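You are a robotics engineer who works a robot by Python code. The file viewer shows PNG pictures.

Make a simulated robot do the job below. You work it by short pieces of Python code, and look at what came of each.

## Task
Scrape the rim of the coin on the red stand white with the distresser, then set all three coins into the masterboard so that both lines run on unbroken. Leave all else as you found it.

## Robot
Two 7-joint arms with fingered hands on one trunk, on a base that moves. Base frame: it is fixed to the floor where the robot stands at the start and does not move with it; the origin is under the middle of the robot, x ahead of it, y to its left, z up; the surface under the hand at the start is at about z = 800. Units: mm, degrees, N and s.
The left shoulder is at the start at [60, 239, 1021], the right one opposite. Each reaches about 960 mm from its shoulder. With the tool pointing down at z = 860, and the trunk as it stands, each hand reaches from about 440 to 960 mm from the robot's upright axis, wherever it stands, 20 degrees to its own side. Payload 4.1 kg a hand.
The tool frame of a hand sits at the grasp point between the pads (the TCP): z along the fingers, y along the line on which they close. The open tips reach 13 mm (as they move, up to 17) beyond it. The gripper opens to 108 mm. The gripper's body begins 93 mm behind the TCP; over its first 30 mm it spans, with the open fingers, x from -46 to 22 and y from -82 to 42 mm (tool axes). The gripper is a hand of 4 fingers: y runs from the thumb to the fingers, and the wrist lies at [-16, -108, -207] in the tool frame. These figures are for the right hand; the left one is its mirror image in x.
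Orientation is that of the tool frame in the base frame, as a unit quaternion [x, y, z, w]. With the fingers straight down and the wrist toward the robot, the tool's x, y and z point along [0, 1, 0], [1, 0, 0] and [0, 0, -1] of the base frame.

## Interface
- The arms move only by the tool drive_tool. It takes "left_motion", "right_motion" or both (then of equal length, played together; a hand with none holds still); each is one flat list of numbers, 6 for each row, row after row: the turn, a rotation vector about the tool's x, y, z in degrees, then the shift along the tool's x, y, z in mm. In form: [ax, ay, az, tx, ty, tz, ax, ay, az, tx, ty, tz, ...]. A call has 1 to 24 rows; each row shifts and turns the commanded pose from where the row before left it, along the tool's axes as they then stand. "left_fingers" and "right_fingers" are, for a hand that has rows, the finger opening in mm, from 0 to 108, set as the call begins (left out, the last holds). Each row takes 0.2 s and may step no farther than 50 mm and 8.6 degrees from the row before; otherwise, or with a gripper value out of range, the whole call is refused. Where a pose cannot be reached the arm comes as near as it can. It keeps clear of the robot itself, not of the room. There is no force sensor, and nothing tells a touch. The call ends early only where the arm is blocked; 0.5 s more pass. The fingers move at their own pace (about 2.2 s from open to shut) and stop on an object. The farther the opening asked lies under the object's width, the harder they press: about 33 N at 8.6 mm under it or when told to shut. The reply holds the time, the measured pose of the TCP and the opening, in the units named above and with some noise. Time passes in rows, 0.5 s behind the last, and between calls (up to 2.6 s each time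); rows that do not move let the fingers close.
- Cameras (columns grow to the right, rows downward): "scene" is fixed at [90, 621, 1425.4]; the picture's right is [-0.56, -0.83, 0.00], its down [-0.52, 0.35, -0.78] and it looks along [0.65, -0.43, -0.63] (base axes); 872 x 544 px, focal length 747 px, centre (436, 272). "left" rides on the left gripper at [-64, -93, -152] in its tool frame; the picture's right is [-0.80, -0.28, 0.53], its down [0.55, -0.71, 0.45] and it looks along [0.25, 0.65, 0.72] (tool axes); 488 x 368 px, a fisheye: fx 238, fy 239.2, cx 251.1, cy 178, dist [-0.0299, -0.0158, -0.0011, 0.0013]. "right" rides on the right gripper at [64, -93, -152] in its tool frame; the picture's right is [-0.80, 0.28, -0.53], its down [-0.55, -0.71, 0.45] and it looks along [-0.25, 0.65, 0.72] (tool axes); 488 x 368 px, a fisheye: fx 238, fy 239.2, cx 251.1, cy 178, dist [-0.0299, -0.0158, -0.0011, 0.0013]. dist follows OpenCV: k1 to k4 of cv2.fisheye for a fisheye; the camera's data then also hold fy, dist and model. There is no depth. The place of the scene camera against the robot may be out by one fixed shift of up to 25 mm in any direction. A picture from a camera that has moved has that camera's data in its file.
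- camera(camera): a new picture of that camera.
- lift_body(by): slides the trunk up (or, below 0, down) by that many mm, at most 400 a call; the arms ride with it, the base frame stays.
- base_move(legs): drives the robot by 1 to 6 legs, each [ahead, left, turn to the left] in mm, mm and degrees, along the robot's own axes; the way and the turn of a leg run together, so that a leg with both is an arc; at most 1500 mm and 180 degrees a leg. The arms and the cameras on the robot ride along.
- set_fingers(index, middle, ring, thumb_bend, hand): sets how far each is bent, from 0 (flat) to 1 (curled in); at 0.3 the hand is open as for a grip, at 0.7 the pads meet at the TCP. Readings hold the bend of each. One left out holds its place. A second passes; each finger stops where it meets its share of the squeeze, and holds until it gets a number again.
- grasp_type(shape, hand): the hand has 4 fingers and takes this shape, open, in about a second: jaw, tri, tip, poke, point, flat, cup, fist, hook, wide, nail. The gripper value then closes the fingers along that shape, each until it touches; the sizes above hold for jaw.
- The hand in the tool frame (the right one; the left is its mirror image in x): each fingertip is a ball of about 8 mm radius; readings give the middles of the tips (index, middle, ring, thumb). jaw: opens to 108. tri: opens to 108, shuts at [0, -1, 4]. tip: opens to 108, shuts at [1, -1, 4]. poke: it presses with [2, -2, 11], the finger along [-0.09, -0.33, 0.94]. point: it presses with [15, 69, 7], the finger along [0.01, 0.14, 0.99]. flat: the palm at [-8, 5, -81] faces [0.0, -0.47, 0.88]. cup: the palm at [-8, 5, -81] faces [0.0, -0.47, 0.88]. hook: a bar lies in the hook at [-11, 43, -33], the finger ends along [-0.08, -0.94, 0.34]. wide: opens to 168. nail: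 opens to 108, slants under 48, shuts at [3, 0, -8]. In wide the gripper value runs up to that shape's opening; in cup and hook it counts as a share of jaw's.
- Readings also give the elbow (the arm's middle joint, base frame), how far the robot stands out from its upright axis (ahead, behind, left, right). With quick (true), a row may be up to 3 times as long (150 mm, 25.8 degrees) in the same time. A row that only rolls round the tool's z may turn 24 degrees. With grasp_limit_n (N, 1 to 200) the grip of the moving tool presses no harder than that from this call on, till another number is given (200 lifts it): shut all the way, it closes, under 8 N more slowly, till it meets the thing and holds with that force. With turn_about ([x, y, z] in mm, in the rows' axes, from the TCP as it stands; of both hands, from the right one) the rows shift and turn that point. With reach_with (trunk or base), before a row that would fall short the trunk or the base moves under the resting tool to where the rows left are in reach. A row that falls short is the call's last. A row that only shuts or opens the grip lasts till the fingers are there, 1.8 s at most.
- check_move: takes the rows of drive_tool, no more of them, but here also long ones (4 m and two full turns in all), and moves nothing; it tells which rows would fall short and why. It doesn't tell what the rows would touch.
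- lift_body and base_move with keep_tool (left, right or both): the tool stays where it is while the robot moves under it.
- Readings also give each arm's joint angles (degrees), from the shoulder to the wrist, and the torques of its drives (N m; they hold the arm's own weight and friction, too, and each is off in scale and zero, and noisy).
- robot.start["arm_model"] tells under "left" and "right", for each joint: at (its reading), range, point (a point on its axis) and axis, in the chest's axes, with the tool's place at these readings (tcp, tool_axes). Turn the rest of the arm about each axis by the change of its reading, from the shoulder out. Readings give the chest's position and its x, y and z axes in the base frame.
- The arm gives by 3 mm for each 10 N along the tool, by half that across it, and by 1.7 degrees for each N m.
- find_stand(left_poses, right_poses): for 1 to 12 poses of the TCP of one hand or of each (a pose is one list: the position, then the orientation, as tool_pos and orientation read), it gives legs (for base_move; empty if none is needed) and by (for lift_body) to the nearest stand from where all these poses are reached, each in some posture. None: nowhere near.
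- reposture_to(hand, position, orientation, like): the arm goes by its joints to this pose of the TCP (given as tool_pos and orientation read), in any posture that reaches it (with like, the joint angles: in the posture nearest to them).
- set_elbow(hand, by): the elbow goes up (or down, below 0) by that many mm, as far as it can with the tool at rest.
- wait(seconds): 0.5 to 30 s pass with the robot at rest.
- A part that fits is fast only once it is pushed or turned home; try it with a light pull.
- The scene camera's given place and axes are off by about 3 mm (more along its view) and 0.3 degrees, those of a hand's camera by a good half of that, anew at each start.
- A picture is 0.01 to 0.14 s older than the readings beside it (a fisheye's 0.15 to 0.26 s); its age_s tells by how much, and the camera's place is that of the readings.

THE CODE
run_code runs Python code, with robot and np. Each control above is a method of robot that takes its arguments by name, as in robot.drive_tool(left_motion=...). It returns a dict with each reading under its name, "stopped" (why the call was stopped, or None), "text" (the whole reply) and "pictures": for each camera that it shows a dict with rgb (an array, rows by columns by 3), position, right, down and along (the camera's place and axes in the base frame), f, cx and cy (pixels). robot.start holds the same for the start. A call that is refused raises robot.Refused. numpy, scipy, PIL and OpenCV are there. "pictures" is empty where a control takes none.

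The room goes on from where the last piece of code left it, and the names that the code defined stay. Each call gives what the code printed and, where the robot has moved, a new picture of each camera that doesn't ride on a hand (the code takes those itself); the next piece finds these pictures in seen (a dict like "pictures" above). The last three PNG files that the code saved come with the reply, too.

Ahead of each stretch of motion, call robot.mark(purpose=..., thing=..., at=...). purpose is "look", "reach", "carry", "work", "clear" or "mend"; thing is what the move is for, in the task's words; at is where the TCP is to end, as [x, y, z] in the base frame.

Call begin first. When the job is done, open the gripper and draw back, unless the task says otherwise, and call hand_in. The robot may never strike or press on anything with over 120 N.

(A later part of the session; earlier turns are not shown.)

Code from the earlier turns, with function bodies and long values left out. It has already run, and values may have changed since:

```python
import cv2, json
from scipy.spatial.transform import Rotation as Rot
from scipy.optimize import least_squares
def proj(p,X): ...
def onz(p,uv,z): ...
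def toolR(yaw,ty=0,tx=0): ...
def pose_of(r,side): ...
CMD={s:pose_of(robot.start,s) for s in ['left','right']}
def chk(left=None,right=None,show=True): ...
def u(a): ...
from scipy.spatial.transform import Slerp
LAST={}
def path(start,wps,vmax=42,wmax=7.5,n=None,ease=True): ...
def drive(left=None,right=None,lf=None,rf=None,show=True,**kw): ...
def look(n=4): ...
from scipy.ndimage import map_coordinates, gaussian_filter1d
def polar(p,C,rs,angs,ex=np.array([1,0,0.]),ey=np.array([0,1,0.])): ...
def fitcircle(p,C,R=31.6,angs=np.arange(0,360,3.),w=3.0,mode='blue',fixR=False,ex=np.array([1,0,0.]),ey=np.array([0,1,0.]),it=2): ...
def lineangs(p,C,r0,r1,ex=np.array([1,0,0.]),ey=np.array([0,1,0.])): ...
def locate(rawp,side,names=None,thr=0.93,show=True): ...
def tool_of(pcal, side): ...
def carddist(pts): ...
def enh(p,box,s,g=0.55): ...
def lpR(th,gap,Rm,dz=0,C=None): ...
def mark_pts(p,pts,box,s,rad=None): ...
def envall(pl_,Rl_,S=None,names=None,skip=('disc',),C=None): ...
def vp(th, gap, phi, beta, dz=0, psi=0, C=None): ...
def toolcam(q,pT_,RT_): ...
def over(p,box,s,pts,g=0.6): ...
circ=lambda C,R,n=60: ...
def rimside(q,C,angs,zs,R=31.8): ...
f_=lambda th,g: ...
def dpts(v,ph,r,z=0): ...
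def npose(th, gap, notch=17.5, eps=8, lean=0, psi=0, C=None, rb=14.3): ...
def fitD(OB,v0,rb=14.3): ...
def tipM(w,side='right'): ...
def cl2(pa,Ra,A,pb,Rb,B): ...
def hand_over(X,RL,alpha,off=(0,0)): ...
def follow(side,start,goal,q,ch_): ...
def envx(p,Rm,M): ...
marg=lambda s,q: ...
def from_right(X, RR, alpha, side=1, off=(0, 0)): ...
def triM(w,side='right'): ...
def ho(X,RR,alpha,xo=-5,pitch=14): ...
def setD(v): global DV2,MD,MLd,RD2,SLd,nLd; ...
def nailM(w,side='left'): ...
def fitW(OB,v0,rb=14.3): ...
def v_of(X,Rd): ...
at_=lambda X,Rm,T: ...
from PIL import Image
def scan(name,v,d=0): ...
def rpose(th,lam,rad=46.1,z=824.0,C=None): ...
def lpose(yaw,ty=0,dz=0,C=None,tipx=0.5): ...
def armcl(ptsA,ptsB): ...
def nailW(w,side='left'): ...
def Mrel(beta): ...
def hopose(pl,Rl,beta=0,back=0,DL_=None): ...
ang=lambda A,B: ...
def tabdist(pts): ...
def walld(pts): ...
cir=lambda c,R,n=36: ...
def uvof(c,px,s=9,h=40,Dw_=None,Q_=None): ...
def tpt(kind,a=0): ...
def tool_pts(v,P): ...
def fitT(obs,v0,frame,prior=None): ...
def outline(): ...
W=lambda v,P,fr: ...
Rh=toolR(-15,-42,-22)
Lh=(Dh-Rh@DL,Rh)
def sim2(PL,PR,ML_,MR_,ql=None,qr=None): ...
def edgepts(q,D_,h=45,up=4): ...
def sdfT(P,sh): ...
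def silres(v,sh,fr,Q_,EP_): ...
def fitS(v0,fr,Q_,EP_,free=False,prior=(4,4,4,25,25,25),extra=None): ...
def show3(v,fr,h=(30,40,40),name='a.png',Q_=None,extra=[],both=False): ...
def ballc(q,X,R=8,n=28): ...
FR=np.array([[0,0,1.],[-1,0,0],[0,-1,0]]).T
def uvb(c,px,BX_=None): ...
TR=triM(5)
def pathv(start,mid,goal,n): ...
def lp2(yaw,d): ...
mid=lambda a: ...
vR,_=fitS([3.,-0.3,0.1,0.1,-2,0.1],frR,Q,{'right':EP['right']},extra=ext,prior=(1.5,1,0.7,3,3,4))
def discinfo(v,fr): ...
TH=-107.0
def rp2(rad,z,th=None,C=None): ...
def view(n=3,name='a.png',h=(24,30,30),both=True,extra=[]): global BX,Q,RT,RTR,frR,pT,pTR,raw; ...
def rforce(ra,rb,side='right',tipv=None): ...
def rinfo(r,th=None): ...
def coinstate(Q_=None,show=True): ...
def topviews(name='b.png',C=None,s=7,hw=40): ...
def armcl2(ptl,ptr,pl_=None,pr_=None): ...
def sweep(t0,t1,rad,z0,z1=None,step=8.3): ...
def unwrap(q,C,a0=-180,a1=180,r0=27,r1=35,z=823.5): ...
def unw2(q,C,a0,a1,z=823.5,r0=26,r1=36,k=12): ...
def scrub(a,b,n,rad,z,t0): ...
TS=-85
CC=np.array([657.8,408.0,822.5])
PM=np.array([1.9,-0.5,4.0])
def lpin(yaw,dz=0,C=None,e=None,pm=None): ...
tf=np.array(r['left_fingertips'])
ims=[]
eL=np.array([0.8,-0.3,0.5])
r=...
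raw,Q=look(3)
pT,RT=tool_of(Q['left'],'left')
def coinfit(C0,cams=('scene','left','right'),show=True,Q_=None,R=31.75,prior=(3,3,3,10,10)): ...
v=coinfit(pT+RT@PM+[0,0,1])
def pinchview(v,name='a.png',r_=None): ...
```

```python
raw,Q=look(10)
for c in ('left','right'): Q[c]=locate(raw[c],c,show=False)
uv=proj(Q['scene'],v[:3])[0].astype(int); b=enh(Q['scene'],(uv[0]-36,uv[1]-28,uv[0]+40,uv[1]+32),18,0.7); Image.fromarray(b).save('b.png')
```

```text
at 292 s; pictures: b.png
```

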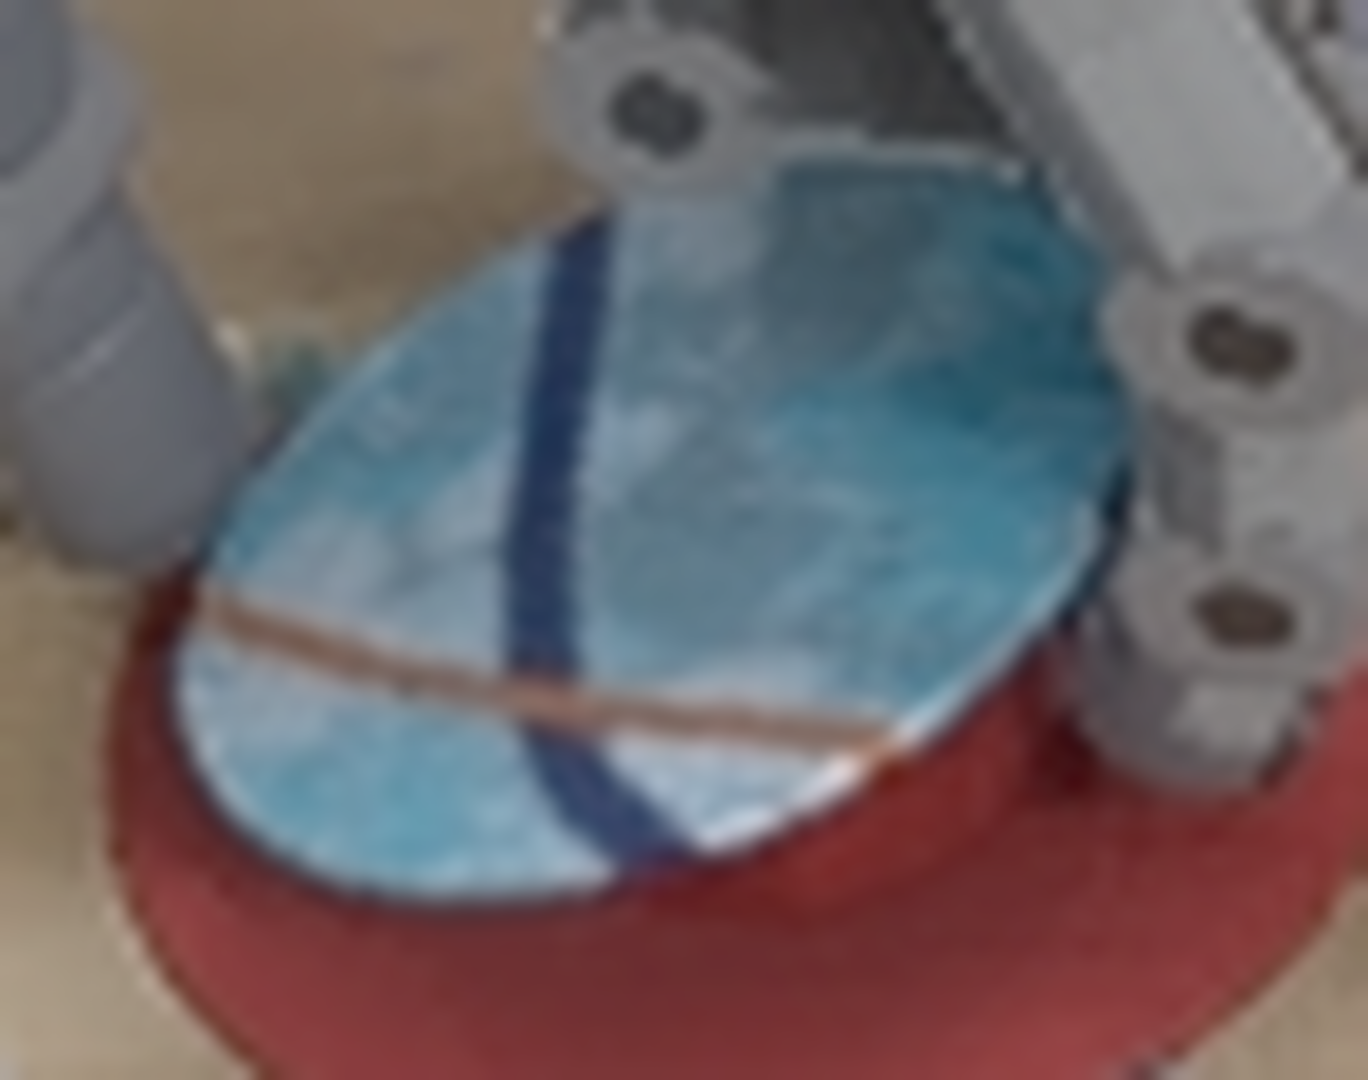

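```python
robot.mark(purpose='mend',thing='coin on the red stand',at=CMD['left'][0].round(1).tolist())
r=drive(left=[CMD['left']]*4,lf=74)
raw,Q=look(3)
for c in ('left','right'): Q[c]=locate(raw[c],c,show=False)
pT,RT=tool_of(Q['left'],'left'); v=coinfit(np.array([656,408,823.5]),cams=('scene','left')); print('in left frame',RT.T@(v[:3]-[0,0,1]-pT)); pinchview(v)
```

```text
t 293.4 stopped None chest [41.5, 136.2, 1015.8]
left [656.6 408.3 825.3] err [ 1.3 -1.  -0.4] rot [ 0.  -0.3 -0.2] w 76.4 tips [[-0.3, 43.0, 4.8], [9.9, -4.8, -50.5], [26.6, -7.7, -60.2], [5.3, -45.5, 3.3]] bend [0.42, 0.93, 0.95, 0.42] 
   q [81.4, 37.6, -60.3, 65.9, 120.9, -105.9, -96.9] tau [27.72, 8.34, 10.12, 0.76, 0.17, -0.25, 0.14]
coin top centre [655.1 408.4 823.6] tilt [-0.3 -0.7] n [107, 62] med 0.19
in left frame [-0.1  1.2  3. ]
at 293 s; pictures: scene, a.png
```

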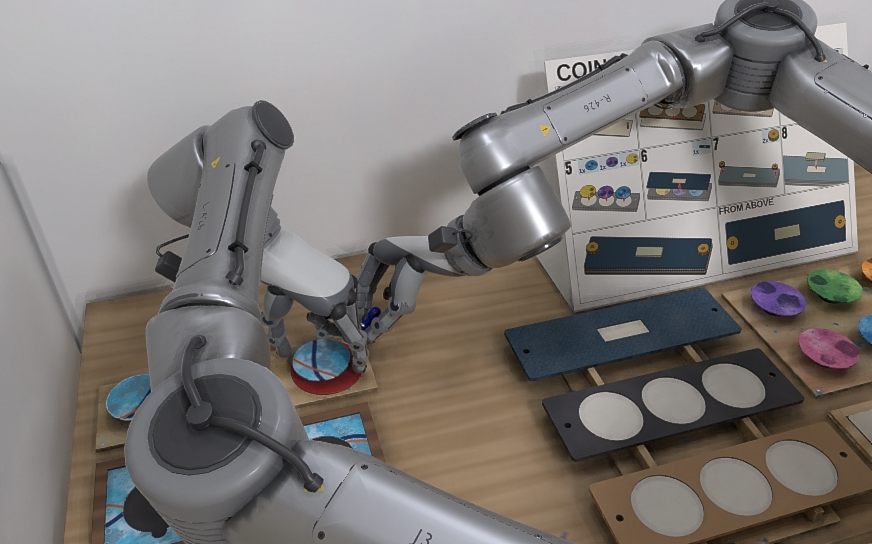

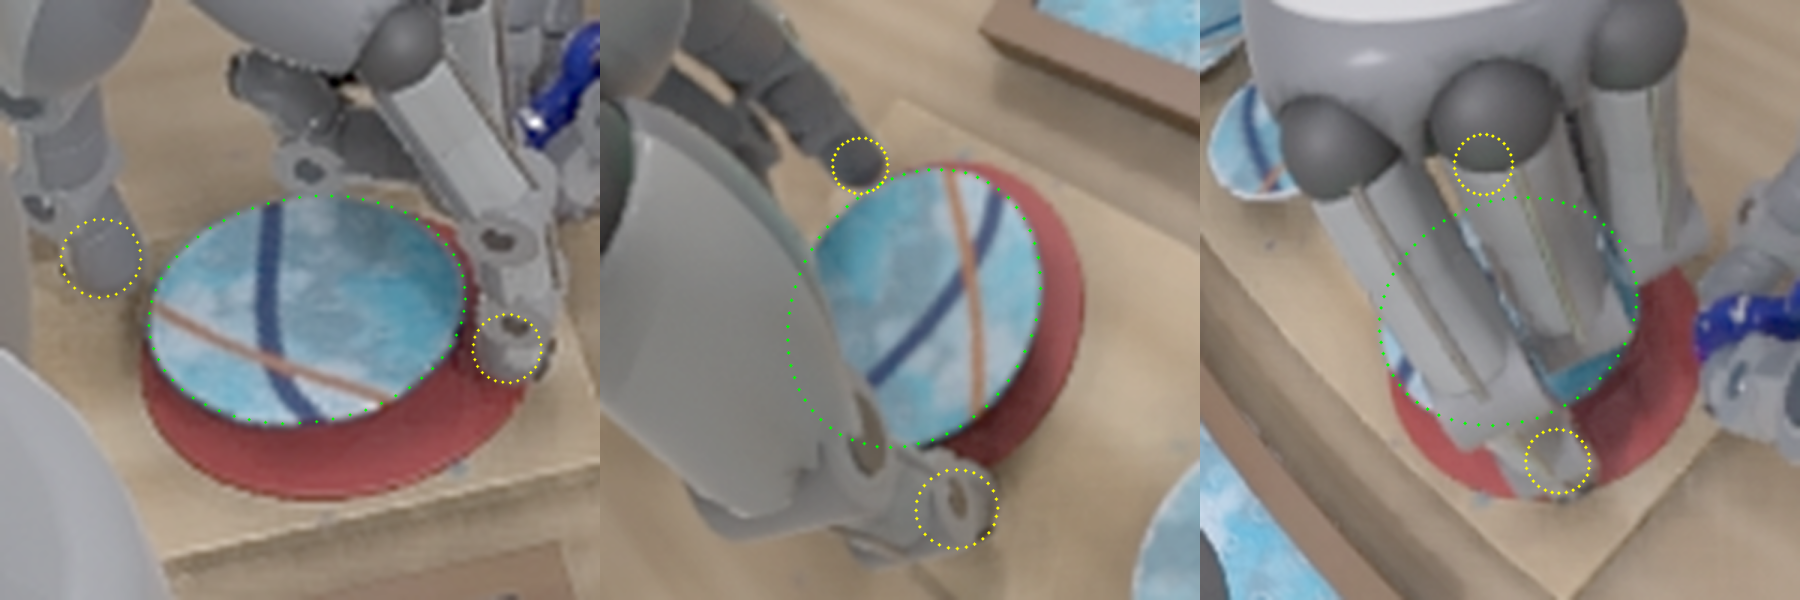

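```python
CC=np.array([655.1,408.4,822.5])
p_,R_=CMD['left']; G=(p_+R_@np.array([-1.9,1.5,0])+[0,0,1.0],toolR(-136,0,-1.3))
r=drive(left=[G]*2,lf=69,grasp_limit_n=3)
def tipsrel(n=3,cams=('scene','left'),C0=None):
    global raw,Q,pT,RT,v
    raw,Q=look(n)
    for c in ('left','right'): Q[c]=locate(raw[c],c,show=False)
    pT,RT=tool_of(Q['left'],'left'); v=coinfit(CC+[0,0,1] if C0 is None else C0,cams=cams); r=LAST['r']; p0,R0_=pose_of(r,'left')
    B=Rot.from_rotvec(np.radians([v[3],v[4],0])).as_matrix(); cm=v[:3]-B[:,2]
    print('coin in left frame',RT.T@(cm-pT),'TCP cam',pT,'read',p0)
    for nm,i in (('index',0),('thumb',3)):
        t_=np.array(r['left_fingertips'][i]); print(nm,'above mid-plane: cam %.1f read %.1f'%((pT+RT@t_-cm)@B[:,2],(p0+R0_@t_-cm)@B[:,2]),'radial %.1f'%np.linalg.norm(pT+RT@t_-cm))
tipsrel()
```

```text
t 294.3 stopped None chest [41.5, 136.2, 1015.8]
left [655.2 410.3 827.5] err [2.3 0.7 0.8] rot [-0.4 -0.2 -0.1] w 74.6 tips [[-0.3, 43.0, 4.8], [9.9, -4.8, -50.5], [26.6, -7.5, -60.5], [5.0, -43.8, 2.6]] bend [0.43, 0.93, 0.95, 0.43] 
   q [81.2, 37.6, -59.8, 65.0, 121.8, -106.6, -97.3] tau [27.53, 8.26, 10.37, 0.53, 0.15, -0.26, 0.15]
coin top centre [655.2 408.4 823.6] tilt [-0.3 -0.7] n [104, 56] med 0.2
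coin in left frame [1.7 0.2 4.7] TCP cam [654.2 409.9 827.3] read [655.2 410.3 827.5]
index above mid-plane: cam 1.1 read 1.4 radial 42.8
thumb above mid-plane: cam 0.8 read 1.0 radial 44.2
at 294 s; pictures: scene
```

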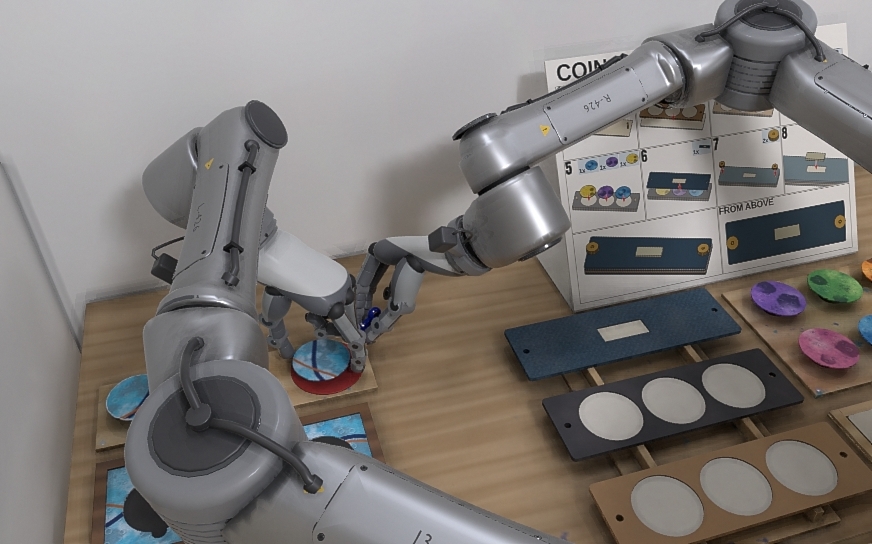

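```python
G=(G[0]+[0,0,-0.6],G[1])
r=drive(left=[G]*6,lf=57,grasp_limit_n=3); tipsrel(); pinchview(v)
```

```text
t 296.4 stopped None chest [41.5, 136.3, 1015.8]
left [653.6 410.1 826.4] err [0.7 0.5 0.3] rot [-0.2 -0.3 -0.1] w 64.0 tips [[-0.4, 36.0, 4.3], [9.1, -4.5, -56.3], [27.3, -7.3, -66.6], [3.4, -39.6, 3.2]] bend [0.48, 0.97, 0.99, 0.43] 
   q [81.0, 37.7, -59.8, 65.3, 121.8, -106.5, -97.2] tau [27.1, 7.78, 10.25, 0.9, 0.11, -0.2, 0.14]
coin top centre [655.3 409.  823.5] tilt [-0.8 -0.7] n [100, 57] med 0.18
coin in left frame [ 1.8 -0.9  3.6] TCP cam [653.5 409.8 826.1] read [653.6 410.1 826.4]
index above mid-plane: cam 0.1 read 0.4 radial 36.9
thumb above mid-plane: cam -0.5 read -0.1 radial 38.8
at 296 s; pictures: scene, a.png
```

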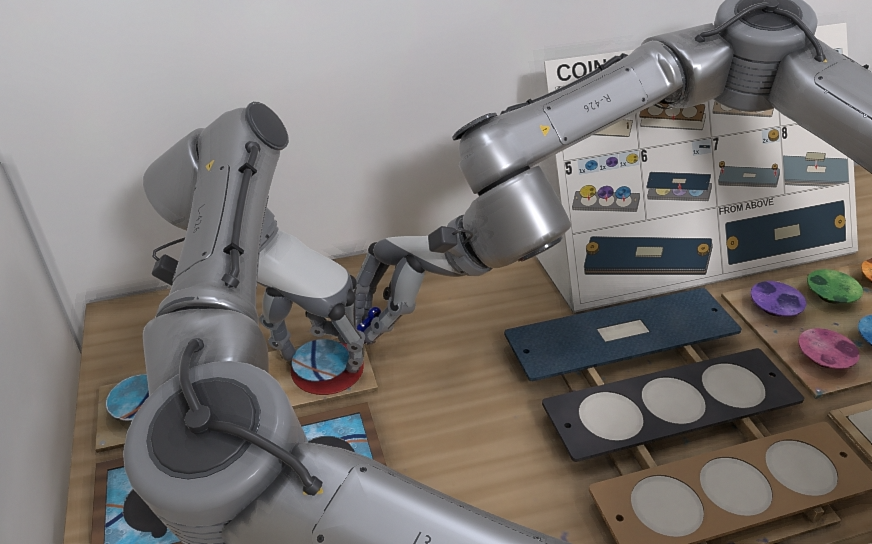

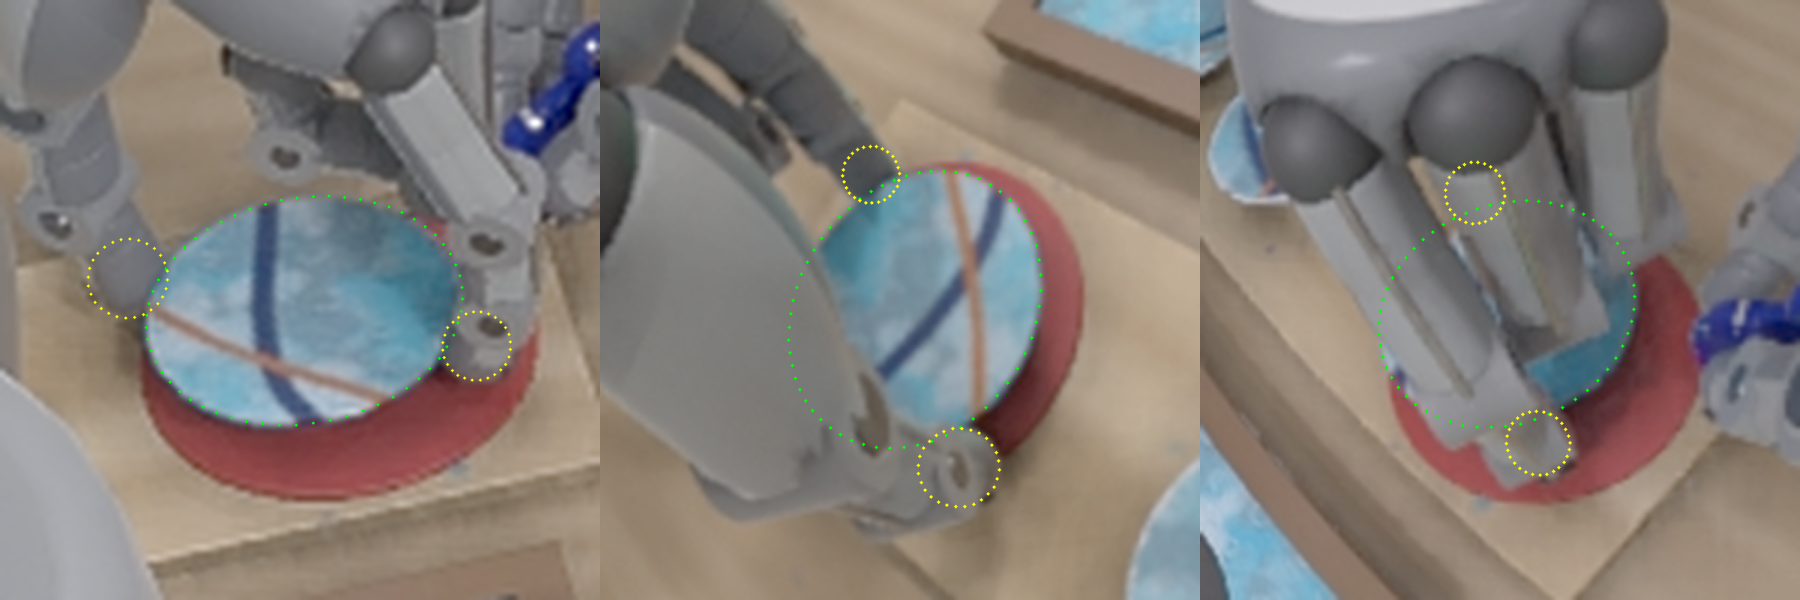

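```python
PMc=np.array([1.8,-0.9,3.6]); eL=np.array([0.6,0.2,0.0])
def lc(yaw,C,dz): Rm=toolR(yaw,0,-1.3); return np.array([C[0],C[1],822.5+dz])-Rm@PMc-eL,Rm
CS=np.array([655.5,403.5,822.5]); CH=np.array([655.3,409.0,822.5])
robot.mark(purpose='work',thing='rim of the coin on the red stand',at=lc(-138,CS,5)[0].round(1).tolist())
CC=CS.copy()
r=drive(left=[lc(-136,CH,2.5),lc(-137,(CH+CS)/2,5),lc(-138,CS,5)],right=[rp2(64,826,TS),rp2(56,826.5,TS),rp2(50,826.5,TS)])
tipsrel(cams=('scene','left','right'),C0=CS+[0,0,6]); pTR,RTR=tool_of(Q['right'],'right'); frR=(pTR,RTR@FR); CC=np.array([v[0],v[1],822.5]); discinfo(vR,frR); rRfree=r
```

```text
t 297.5 stopped None chest [41.5, 136.2, 1015.8]
left [653.1 405.4 831. ] err [ 0.   1.3 -0.1] rot [-0.1  0.1 -0.2] w 64.0 tips [[-0.4, 36.0, 4.3], [9.1, -4.5, -56.3], [27.3, -7.3, -66.6], [3.4, -39.6, 3.2]] bend [0.48, 0.97, 0.99, 0.43] 
   q [81.7, 36.7, -59.7, 64.5, 121.9, -108.2, -98.0] tau [28.46, 8.79, 10.34, 0.64, 0.23, -0.16, 0.13]
right [659.  354.  829.2] err [-0.9 -0.5  0.3] rot [-0.1  0.1 -0.1] w 4.6 tips [[9.7, 9.5, 3.9], [-9.6, 8.0, 3.6], [-27.7, -4.9, -70.6], [0.9, -9.9, 2.8]] bend [0.69, 0.69, 1.0, 0.68] 
   q [93.2, 39.1, -83.8, 97.7, -126.8, 54.6, -63.9] tau [30.08, 5.63, 7.69, -1.04, -0.21, -0.59, -0.01]
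coin top centre [654.8 403.6 828.1] tilt [-1.2 -0.5] n [95, 56, 45] med 0.24
coin in left frame [ 2.1 -0.8  3.9] TCP cam [652.8 404.7 831. ] read [653.1 405.4 831. ]
index above mid-plane: cam 0.4 read 0.3 radial 36.9
thumb above mid-plane: cam -0.2 read -0.0 radial 38.8
disc [659.6 353.9 828.3] slot [658.2 367.6 827.4] slot az/el 96.0 -3.6 normal el 2.0 r 50.0 theta -84.4
at 297 s; pictures: scene
```

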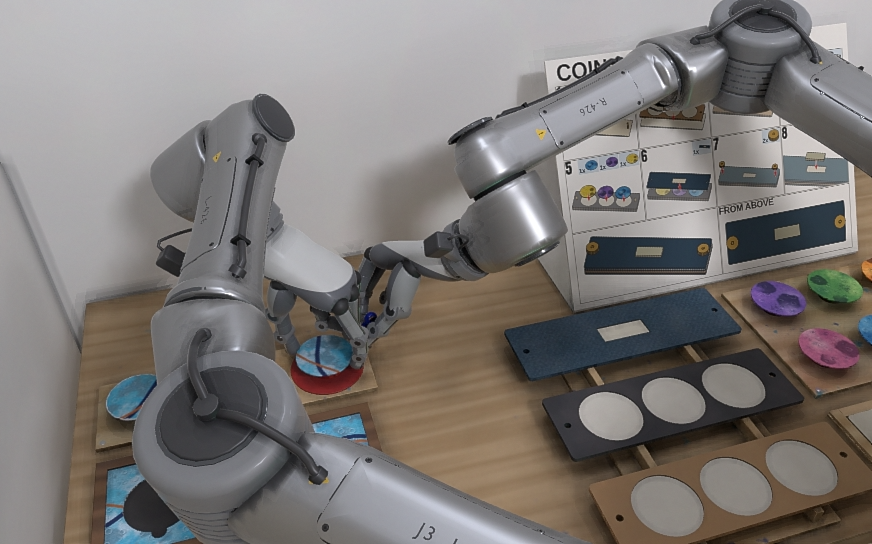

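```python
Cc=np.array([655.5,403.5,822.5])
r=drive(right=[rp2(47,826.8,TS,Cc),rp2(45.3,826.8,TS,Cc)],show=False); TH_=TH; rinfo(r,TS)
r=drive(left=[lc(y,CS,5) for y in (-142,-150,-158,-166,-172)]); rinfo(r,TS)
tipsrel(cams=('scene','left','right'),C0=CS+[0,0,6]); pTR,RTR=tool_of(Q['right'],'right'); frR=(pTR,RTR@FR); CC=np.array([v[0],v[1],822.5]); discinfo(vR,frR); pinchview(v)
```

```text
right err rad/tan/z [ 1.4 -1.2  1.9] F in/tan/z [ 0.7 -1.   1.5] tips [[9.7, 9.5, 3.9], [-9.6, 8.0, 3.6], [0.9, -9.9, 2.8]] w 4.3
t 299.9 stopped None chest [41.1, 136.3, 1023.7]
left [653.8 405.9 831.6] err [-0.   0.9  0.5] rot [ 0.  -0.1 -0.1] w 58.5 tips [[0.8, 34.1, 3.6], [8.4, -4.3, -57.8], [27.3, -7.3, -66.6], [4.0, -38.0, 2.9]] bend [0.5, 0.97, 0.99, 0.46] 
   q [92.2, 30.3, -80.9, 57.6, 125.3, -115.1, -133.8] tau [29.05, 9.35, 9.77, -1.83, -0.34, -0.77, 0.19]
right err rad/tan/z [ 1.1 -0.5  2.6] F in/tan/z [-2.8 -0.5  2.1] tips [[9.7, 9.5, 3.9], [-9.6, 8.0, 3.6], [0.9, -9.9, 2.8]] w 4.8
coin top centre [656.6 406.2 829.9] tilt [-2.9  0.2] n [2, 58, 30] med 0.23
coin in left frame [-1.1 -3.   3.4] TCP cam [653.9 404.6 832.4] read [653.8 405.9 831.6]
index above mid-plane: cam 0.3 read -0.6 radial 37.2
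thumb above mid-plane: cam -0.3 read -0.9 radial 35.4
disc [658.9 358.8 828.3] slot [657.5 372.5 827.5] slot az/el 96.0 -3.3 normal el 1.9 r 47.5 theta -87.2
at 300 s; pictures: scene, a.png
```

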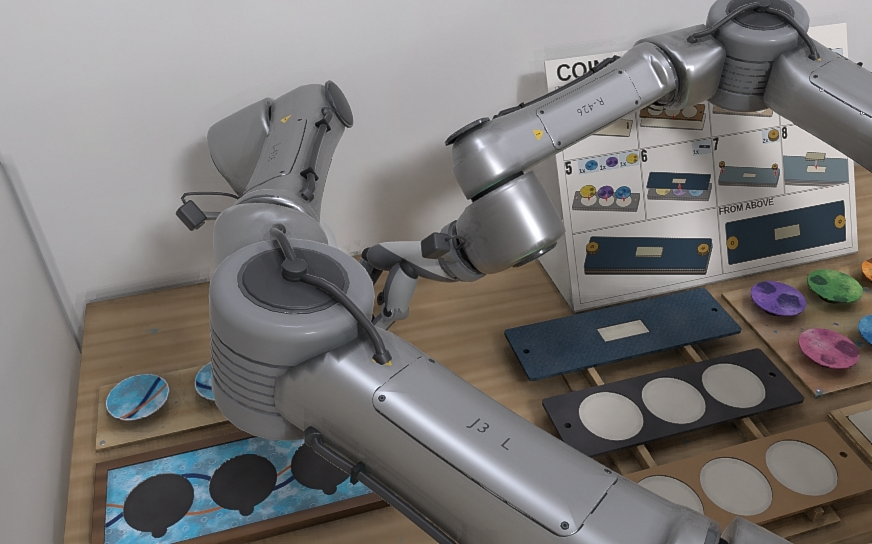

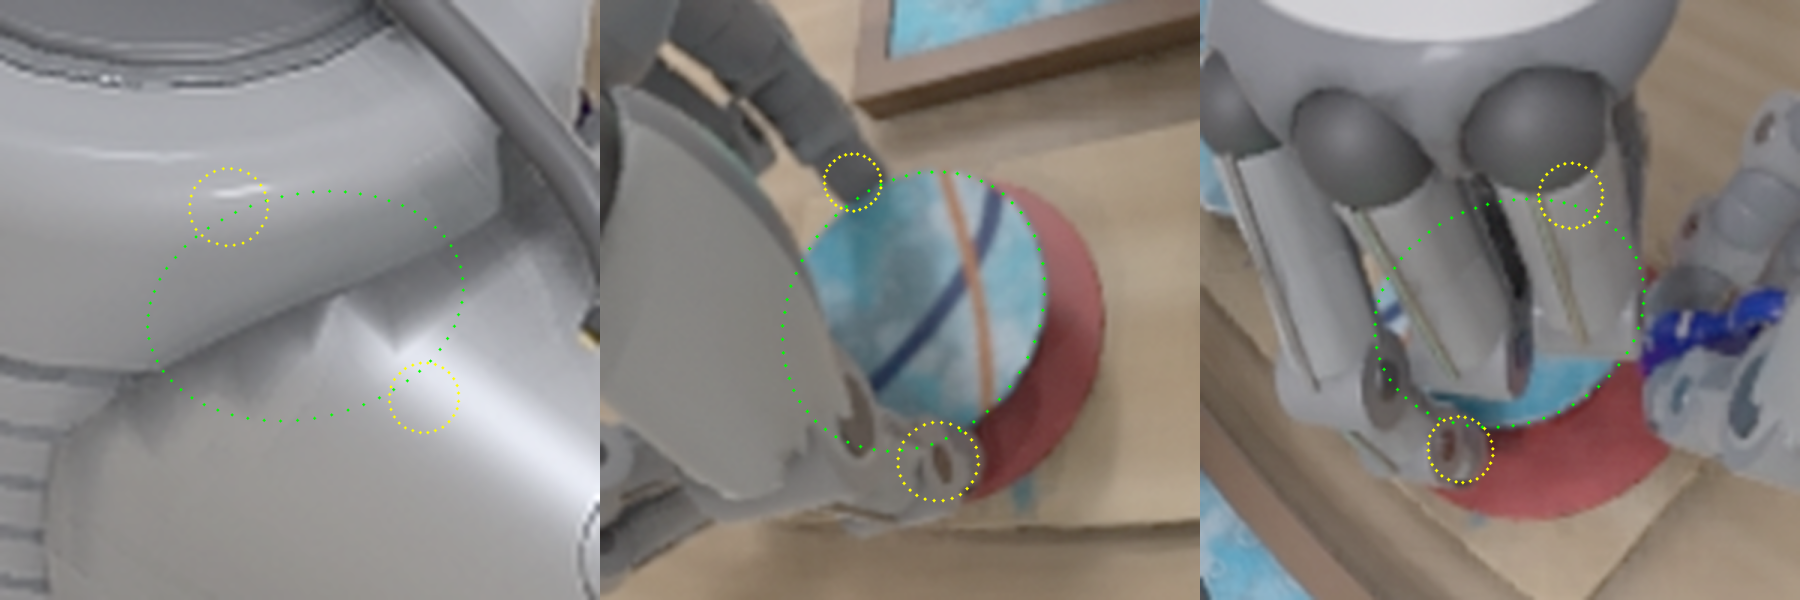

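```python
raw,Q=look(6)
for c in ('left','right'): Q[c]=locate(raw[c],c)
pT,RT=tool_of(Q['left'],'left')
for cams in (('left',),('right',),('left','right')):
    v=coinfit(np.array([656,405,830.]),cams=cams,prior=(6,6,6,15,15)); print('   in left frame',RT.T@(v[:3]-[0,0,1]-pT))
ims=[]
for c in ('left','right'):
    uv=proj(Q[c],v[:3])[0].astype(int); ims.append(enh(Q[c],(uv[0]-55,uv[1]-55,uv[0]+55,uv[1]+55),7,0.8))
Image.fromarray(np.hstack(ims)).save('a.png')
```

```text
left n 9 rms 0.3 corr [-2.4 -0.8  0.7 -0.1 -0.3 -0.3]
right n 7 rms 0.18 corr [ 1.5 -1.   0.1 -0.1 -0.1  0.1]
coin top centre [650.8 403.2 818.8] tilt [0.1 6.2] n [63] med 0.21
   in left frame [ 0.9  2.9 14.7]
Traceback (most recent call last):
  File "code219", line 6, in <module>
    v=coinfit(np.array([656,405,830.]),cams=cams,prior=(6,6,6,15,15)); print('   in left frame',RT.T@(v[:3]-[0,0,1]-pT))
  File "code211", line 28, in coinfit
    s=least_squares(res,v,loss='cauchy',f_scale=1.0); v=s.x
  File "code211", line 27, in res
    return np.r_[np.concatenate(o)/0.3,(v-v0)/np.array(prior)]
                 ~~~~~~~~~~~~~~^^^
ValueError: need at least one array to concatenate
at 300 s; pictures: none, as the robot has not moved
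```

```python
ims=[]
for c in ('left','right'):
    uv=proj(Q[c],[656,405,828])[0].astype(int); ims.append(enh(Q[c],(uv[0]-55,uv[1]-55,uv[0]+55,uv[1]+55),7,0.8))
Image.fromarray(np.hstack(ims)).save('a.png')
for z in (823.5,826,828,830,832):
    o=[]
    for c in ('left','right'):
        C0=onz(Q[c],proj(Q[c],[656.6,406.2,829.9])[0],z)[0]; C_,R_,m_,n_=fitcircle(Q[c],C0,R=31.75,w=2.0); o.append((C_.round(1).tolist(),round(R_,2),round(m_,2),int(n_)))
    print(z,o)
```

```text
823.5 [([653.9, 403.6, 823.5], np.float64(32.89), np.float64(0.38), 85), ([659.5, 409.7, 823.5], np.float64(31.99), np.float64(0.68), 80)]
826 [([655.2, 404.1, 826.0], np.float64(32.98), np.float64(0.25), 88), ([659.9, 408.9, 826.0], np.float64(33.01), np.float64(0.75), 83)]
828 [([656.3, 405.1, 828.0], np.float64(32.58), np.float64(0.32), 87), ([658.7, 407.5, 828.0], np.float64(32.3), np.float64(0.94), 83)]
830 [([657.4, 405.8, 830.0], np.float64(32.37), np.float64(0.33), 87), ([657.5, 406.5, 830.0], np.float64(31.94), np.float64(0.91), 80)]
832 [([658.5, 407.6, 832.0], np.float64(31.29), np.float64(0.35), 84), ([656.3, 405.7, 832.0], np.float64(31.68), np.float64(0.77), 79)]
at 300 s; pictures: a.png
```

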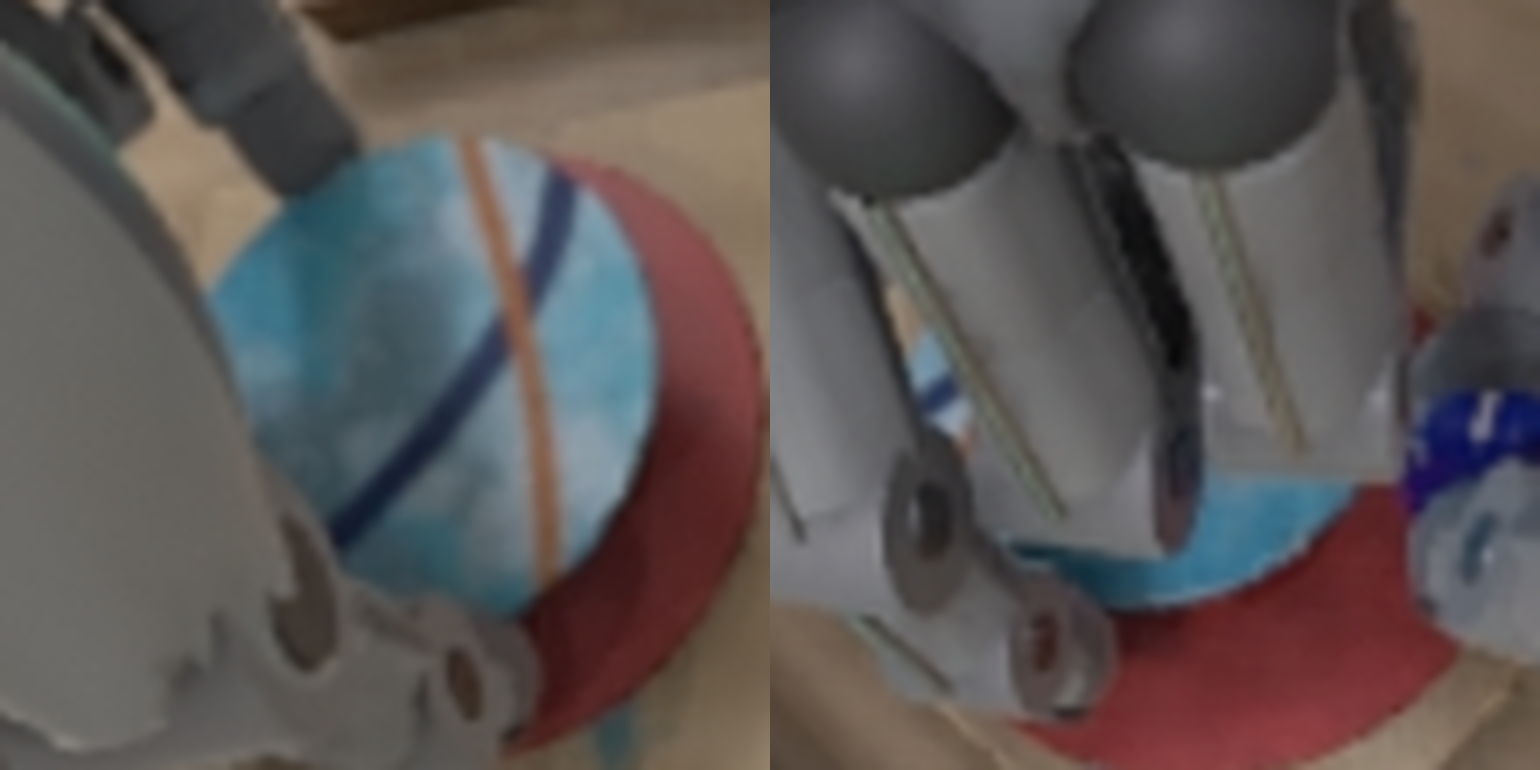

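```python
p_,R_=CMD['left']; d=np.array([-3.0,-8.0,0])
PL_=[(p_+0.1*d,R_),(p_+0.6*d+[0,0,-1],R_),(p_+d+[0,0,-3.5],R_),(p_+d+[0,0,-6.3],R_)]
PR_=[rp2(54,827.5,TS,Cc),rp2(64,830,TS,Cc),rp2(72,833,TS,Cc),rp2(75,835,TS,Cc)]
robot.mark(purpose='carry',thing='coin on the red stand',at=PL_[-1][0].round(1).tolist())
r=drive(PL_,PR_)
r=drive(left=[CMD['left']]*4,lf=76)
raw,Q=look(3)
for c in ('left','right'): Q[c]=locate(raw[c],c)
pT,RT=tool_of(Q['left'],'left'); v=coinfit(np.array([654,398,823.5]),cams=('left','right'),prior=(3,3,0.5,3,3)); pinchview(v); print(lineangs(Q['left'],v[:3],27,30))
```

```text
t 301.9 stopped None chest [41.3, 135.2, 1020.5]
left [651.8 396.1 826.6] err [ 1.  -0.9  1.8] rot [ 0.2 -0.1 -0.1] w 58.5 tips [[0.8, 34.1, 3.6], [8.4, -4.3, -57.8], [27.3, -7.3, -66.6], [4.0, -38.0, 2.9]] bend [0.5, 0.97, 0.99, 0.46] 
   q [94.7, 30.1, -86.5, 58.5, 129.6, -111.9, -134.4] tau [27.78, 7.99, 8.78, -2.0, -0.29, -0.83, 0.15]
right [660.5 328.6 840.4] err [-1.6 -1.   3. ] rot [-0.1  0.1 -0.1] w 4.0 tips [[9.7, 9.5, 3.9], [-9.6, 8.0, 3.6], [-27.7, -4.9, -70.6], [0.9, -9.9, 2.8]] bend [0.69, 0.69, 1.0, 0.68] 
   q [93.0, 42.9, -83.8, 100.6, -126.2, 53.9, -64.7] tau [30.04, 4.55, 7.26, -0.8, -0.12, -0.64, 0.04]
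t 304.0 stopped None chest [41.3, 135.2, 1020.5]
left [651.8 396.2 826.6] err [ 1.  -0.8  1.8] rot [ 0.2 -0.1 -0.1] w 77.2 tips [[-0.5, 46.0, 4.1], [9.3, -4.0, -50.3], [27.2, -9.0, -60.3], [5.0, -44.8, 2.9]] bend [0.42, 0.93, 0.95, 0.41] 
   q [94.6, 30.1, -86.5, 58.5, 129.6, -111.9, -134.4] tau [28.16, 8.39, 9.33, -2.26, -0.25, -0.8, 0.05]
left n 7 rms 0.14 corr [-1.4  0.5  0.2 -0.1 -0.1 -0. ]
right n 6 rms 0.13 corr [ 0.8  0.5  0.5 -0.1  0.1 -0.1]
coin top centre [653.4 398.  823.1] tilt [-0.8  1.1] n [58, 30] med 0.18
{'navy': [-31.8, 119.0], 'orange': [-31.9, 29.7, 145.1]}
at 304 s; pictures: scene, a.png
```

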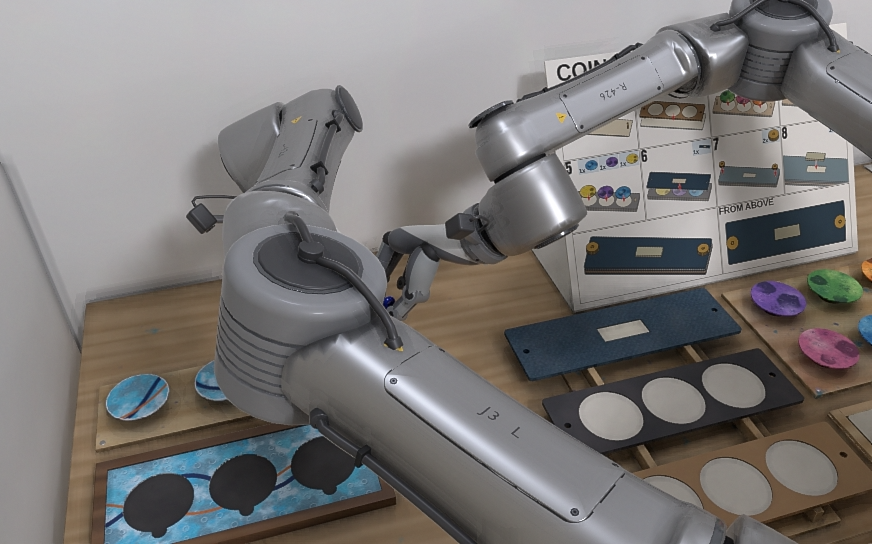

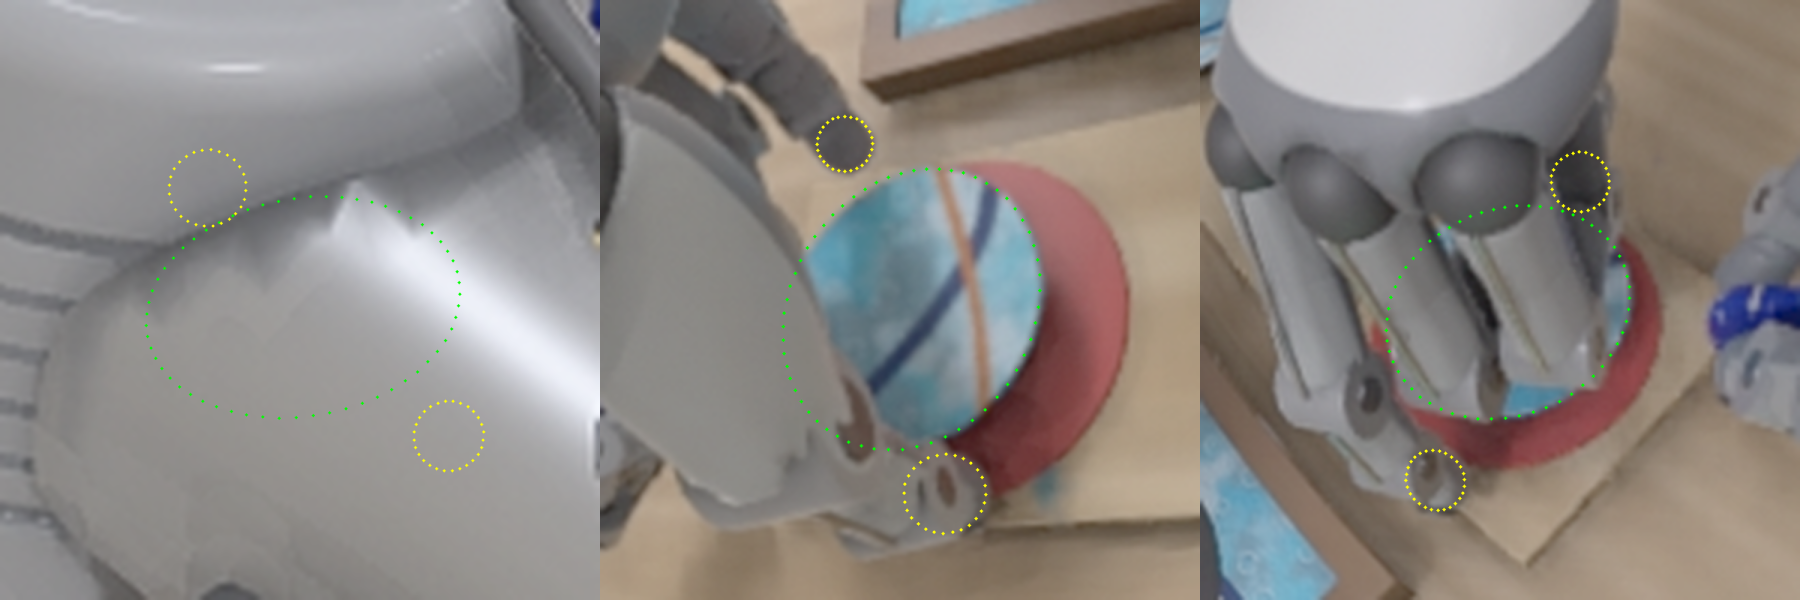

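```python
ch=(41.3,135.2,1020.5,12.1); ql=np.array(LAST['r']['left_joint angles']); qr0=np.array(LAST['r']['right_joint angles'])
camL=np.array([-64,-93,-152.]); aL=np.array([0.25,0.65,0.72]); rL=np.array([-0.8,-0.28,0.53]); dL=np.array([0.55,-0.71,0.45])
DR=np.array([-0.3,0,3.2]); N46=nailW(46); out=[]
qlh,e,ptl=follow('left',CMD['left'],Lh,ql,ch); print(qlh,e,tabdist(ptl),walld(ptl))
for dist in (50,58):
  for ar in (0,12,24):
    for ad in (-15,0,15):
      dv=aL+np.tan(np.radians(ar))*rL+np.tan(np.radians(ad))*dL; dv/=np.linalg.norm(dv); Dl=camL+dist*dv
      for roll in (-45,-30,-15,0,15,30,45):
        for pit in (-20,0,20):
          M_=Mrel(0)@Rot.from_euler('zx',[roll,pit],degrees=True).as_matrix(); face=np.degrees(np.arccos(abs(M_[:,1]@dv)))
          if face>22: continue
          Rr=Rh@M_; P_=(Lh[0]+Rh@Dl-Rr@DR,Rr); c=cl2(*Lh,N46,*P_,TR)
          if c[0]<9: continue
          q,e,pts=follow('right',CMD['right'],P_,qr0,ch)
          if e<1 and carddist(pts)>88: out.append((dist,round(face),ar,ad,roll,pit,c[0],c[1],c[2],marg('right',q),carddist(pts),Dl.round().tolist()))
for o in sorted(out)[:25]: print(*o)
```

```text
[ 111.1   69.5 -119.5  127.6  161.    20.6   -5.8] 0.1807196061539524 183 148
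50 10 0 0 -30 20 9.5 cam thumb 28 132 [-52.0, -61.0, -116.0]
50 10 12 15 -30 20 10.6 cam thumb 25 128 [-53.0, -74.0, -107.0]
50 10 12 15 -15 20 11.3 cam thumb 30 128 [-53.0, -74.0, -107.0]
50 11 0 -15 -45 20 11.0 cam thumb 24 135 [-59.0, -52.0, -123.0]
50 13 12 0 -30 20 13.4 cam thumb 26 132 [-60.0, -64.0, -111.0]
50 14 24 -15 -45 0 11.7 cam thumb 21 198 [-75.0, -61.0, -115.0]
50 15 12 0 -45 20 13.4 cam thumb 21 129 [-60.0, -64.0, -111.0]
50 15 24 0 -15 0 10.6 cam thumb 20 184 [-69.0, -69.0, -108.0]
50 17 24 -15 -30 0 12.4 cam thumb 20 194 [-75.0, -61.0, -115.0]
50 17 24 0 -45 0 9.9 cam thumb 20 193 [-69.0, -69.0, -108.0]
50 17 24 15 -15 20 15.0 cam thumb 28 128 [-62.0, -78.0, -104.0]
50 18 12 -15 -45 20 15.1 cam thumb 22 134 [-67.0, -56.0, -118.0]
50 18 12 -15 -30 0 10.2 cam thumb 20 194 [-67.0, -56.0, -118.0]
50 21 24 15 -30 20 14.9 cam thumb 23 129 [-62.0, -78.0, -104.0]
58 3 24 15 -15 0 13.6 cam thumb 20 176 [-62.0, -76.0, -97.0]
58 4 12 -15 -45 0 15.9 cam thumb 22 193 [-68.0, -50.0, -113.0]
58 5 0 0 -45 20 16.1 cam thumb 23 125 [-50.0, -55.0, -110.0]
58 6 0 15 -30 20 13.8 cam thumb 27 124 [-42.0, -67.0, -105.0]
58 6 24 -15 -45 -20 12.2 cam thumb 10 248 [-77.0, -56.0, -109.0]
58 6 24 0 -30 0 16.3 cam thumb 20 185 [-70.0, -65.0, -101.0]
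58 7 12 0 -30 0 13.1 cam thumb 20 184 [-59.0, -60.0, -105.0]
58 10 0 0 -30 20 16.8 cam thumb 28 128 [-50.0, -55.0, -110.0]
58 10 12 15 -30 20 17.8 cam thumb 25 124 [-52.0, -71.0, -100.0]
58 10 12 15 -15 20 18.4 cam thumb 30 123 [-52.0, -71.0, -100.0]
58 10 24 -15 -30 -20 12.7 cam thumb 6 242 [-77.0, -56.0, -109.0]
at 304 s; pictures: none, as the robot has not moved
```

```python
Dl=np.array([-62,-76,-97.]); M_=Mrel(0)@Rot.from_euler('zx',[-15,0],degrees=True).as_matrix(); Rlook=(Lh[0]+Rh@Dl-Rh@M_@DR,Rh@M_); print(Rlook[0],Lh[0]+Rh@camL)
Rlook0=(Rlook[0]-70*Rlook[1][:,2]+25*Rh[:,2],Rlook[1]); print(Rlook0[0])
p_,R_=CMD['left']
PL_=path(CMD['left'],[(p_+[0,0,32],R_),(np.array([645,400,880.]),toolR(-120)),(np.array([625,385,890.]),toolR(-60,-8,0)),Lh],n=24)
PR_=path(CMD['right'],[(np.array([600,270,900.]),Slerp([0,1],Rot.from_matrix([CMD['right'][1],Rlook[1]]))(0.45).as_matrix()),Rlook0],n=18)
sim2(PL_,PR_,tipM(77,'left'),TR); c=chk(PL_,PR_+[PR_[-1]]*6)
```

```text
[489.7 367.  970.8] [ 462.3  406.1 1003. ]
[ 481.3  299.4 1000.4]
0 e 0 0 m 3 38 hh 37.3 curl thumb env 11.1 coinR 23.5 table card 98 tab 234 wall 262 arms 261
1 e 0 0 m 3 39 hh 48.0 curl thumb env 25.7 coinR 28.9 table card 100 tab 250 wall 256 arms 276
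2 e 0 0 m 6 39 hh 53.9 curl thumb env 32.0 coinR 36.4 table card 105 tab 257 wall 241 arms 297
3 e 0 0 m 9 37 hh 59.1 curl index env 36.5 coinR 35.2 album card 110 tab 262 wall 228 arms 317
4 e 0 0 m 14 35 hh 62.0 curl index env 39.7 coinR 38.6 album card 115 tab 265 wall 216 arms 336
5 e 0 0 m 18 33 hh 65.0 index thumb env 41.9 coinR 42.1 album card 118 tab 268 wall 205 arms 352
6 e 0 0 m 16 32 hh 63.7 index thumb env 43.9 coinR 44.8 album card 122 tab 270 wall 197 arms 364
7 e 0 0 m 14 30 hh 62.1 index index env 45.8 coinR 50.9 album card 125 tab 272 wall 191 arms 373
8 e 0 0 m 13 30 hh 61.0 index index env 47.4 coinR 58.9 album card 130 tab 273 wall 187 arms 377
9 e 0 0 m 12 29 hh 63.4 index index env 49.0 coinR 67.9 album card 135 tab 274 wall 184 arms 380
10 e 0 0 m 11 28 hh 69.5 index index env 50.7 coinR 77.6 album card 141 tab 275 wall 183 arms 381
11 e 0 0 m 10 28 hh 79.3 index index env 52.4 coinR 88.0 album card 147 tab 276 wall 183 arms 379
12 e 0 0 m 10 28 hh 92.5 index index env 54.3 coinR 99.0 album card 154 tab 276 wall 183 arms 374
13 e 0 0 m 10 28 hh 106.9 index index env 56.4 coinR 110.4 album card 162 tab 277 wall 185 arms 367
14 e 0 0 m 10 26 hh 118.8 palm index env 58.8 coinR 122.3 album card 171 tab 278 wall 191 arms 356
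15 e 0 0 m 8 24 hh 131.6 palm index env 58.3 coinR 134.6 album card 181 tab 268 wall 184 arms 359
16 e 0 0 m 5 23 hh 125.9 cam thumb env 58.4 coinR 144.1 album card 190 tab 256 wall 176 arms 362
17 e 0 0 m 3 23 hh 117.4 cam thumb env 55.5 frame 148.6 album card 194 tab 243 wall 168 arms 366
18 e 0 0 m 3 23 hh 110.2 cam thumb env 52.5 frame 148.6 album card 194 tab 229 wall 159 arms 369
19 e 0 0 m 3 23 hh 102.1 cam thumb env 50.4 frame 148.6 album card 194 tab 214 wall 152 arms 370
20 e 0 0 m 3 23 hh 93.4 cam thumb env 51.3 frame 148.6 album card 194 tab 199 wall 148 arms 368
21 e 0 0 m 3 23 hh 84.4 cam thumb env 55.3 frame 148.6 album card 194 tab 184 wall 146 arms 365
22 e 0 0 m 3 23 hh 77.7 cam thumb env 56.7 table 148.6 album card 194 tab 188 wall 147 arms 360
23 e 0 0 m 3 23 hh 74.7 cam thumb env 56.0 table 148.6 album card 194 tab 183 wall 148 arms 358
every row is in reach
left fingertips at the last pose, as now bent (base frame): [[640.0, 344.0, 892.0], [582.0, 389.0, 910.0], [580.0, 408.0, 903.0], [553.0, 349.0, 864.0]]
right fingertips at the last pose, as now bent (base frame): [[493.0, 297.0, 999.0], [476.0, 294.0, 991.0], [441.0, 245.0, 1040.0], [477.0, 307.0, 1007.0]]
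at 304 s; pictures: scene
```

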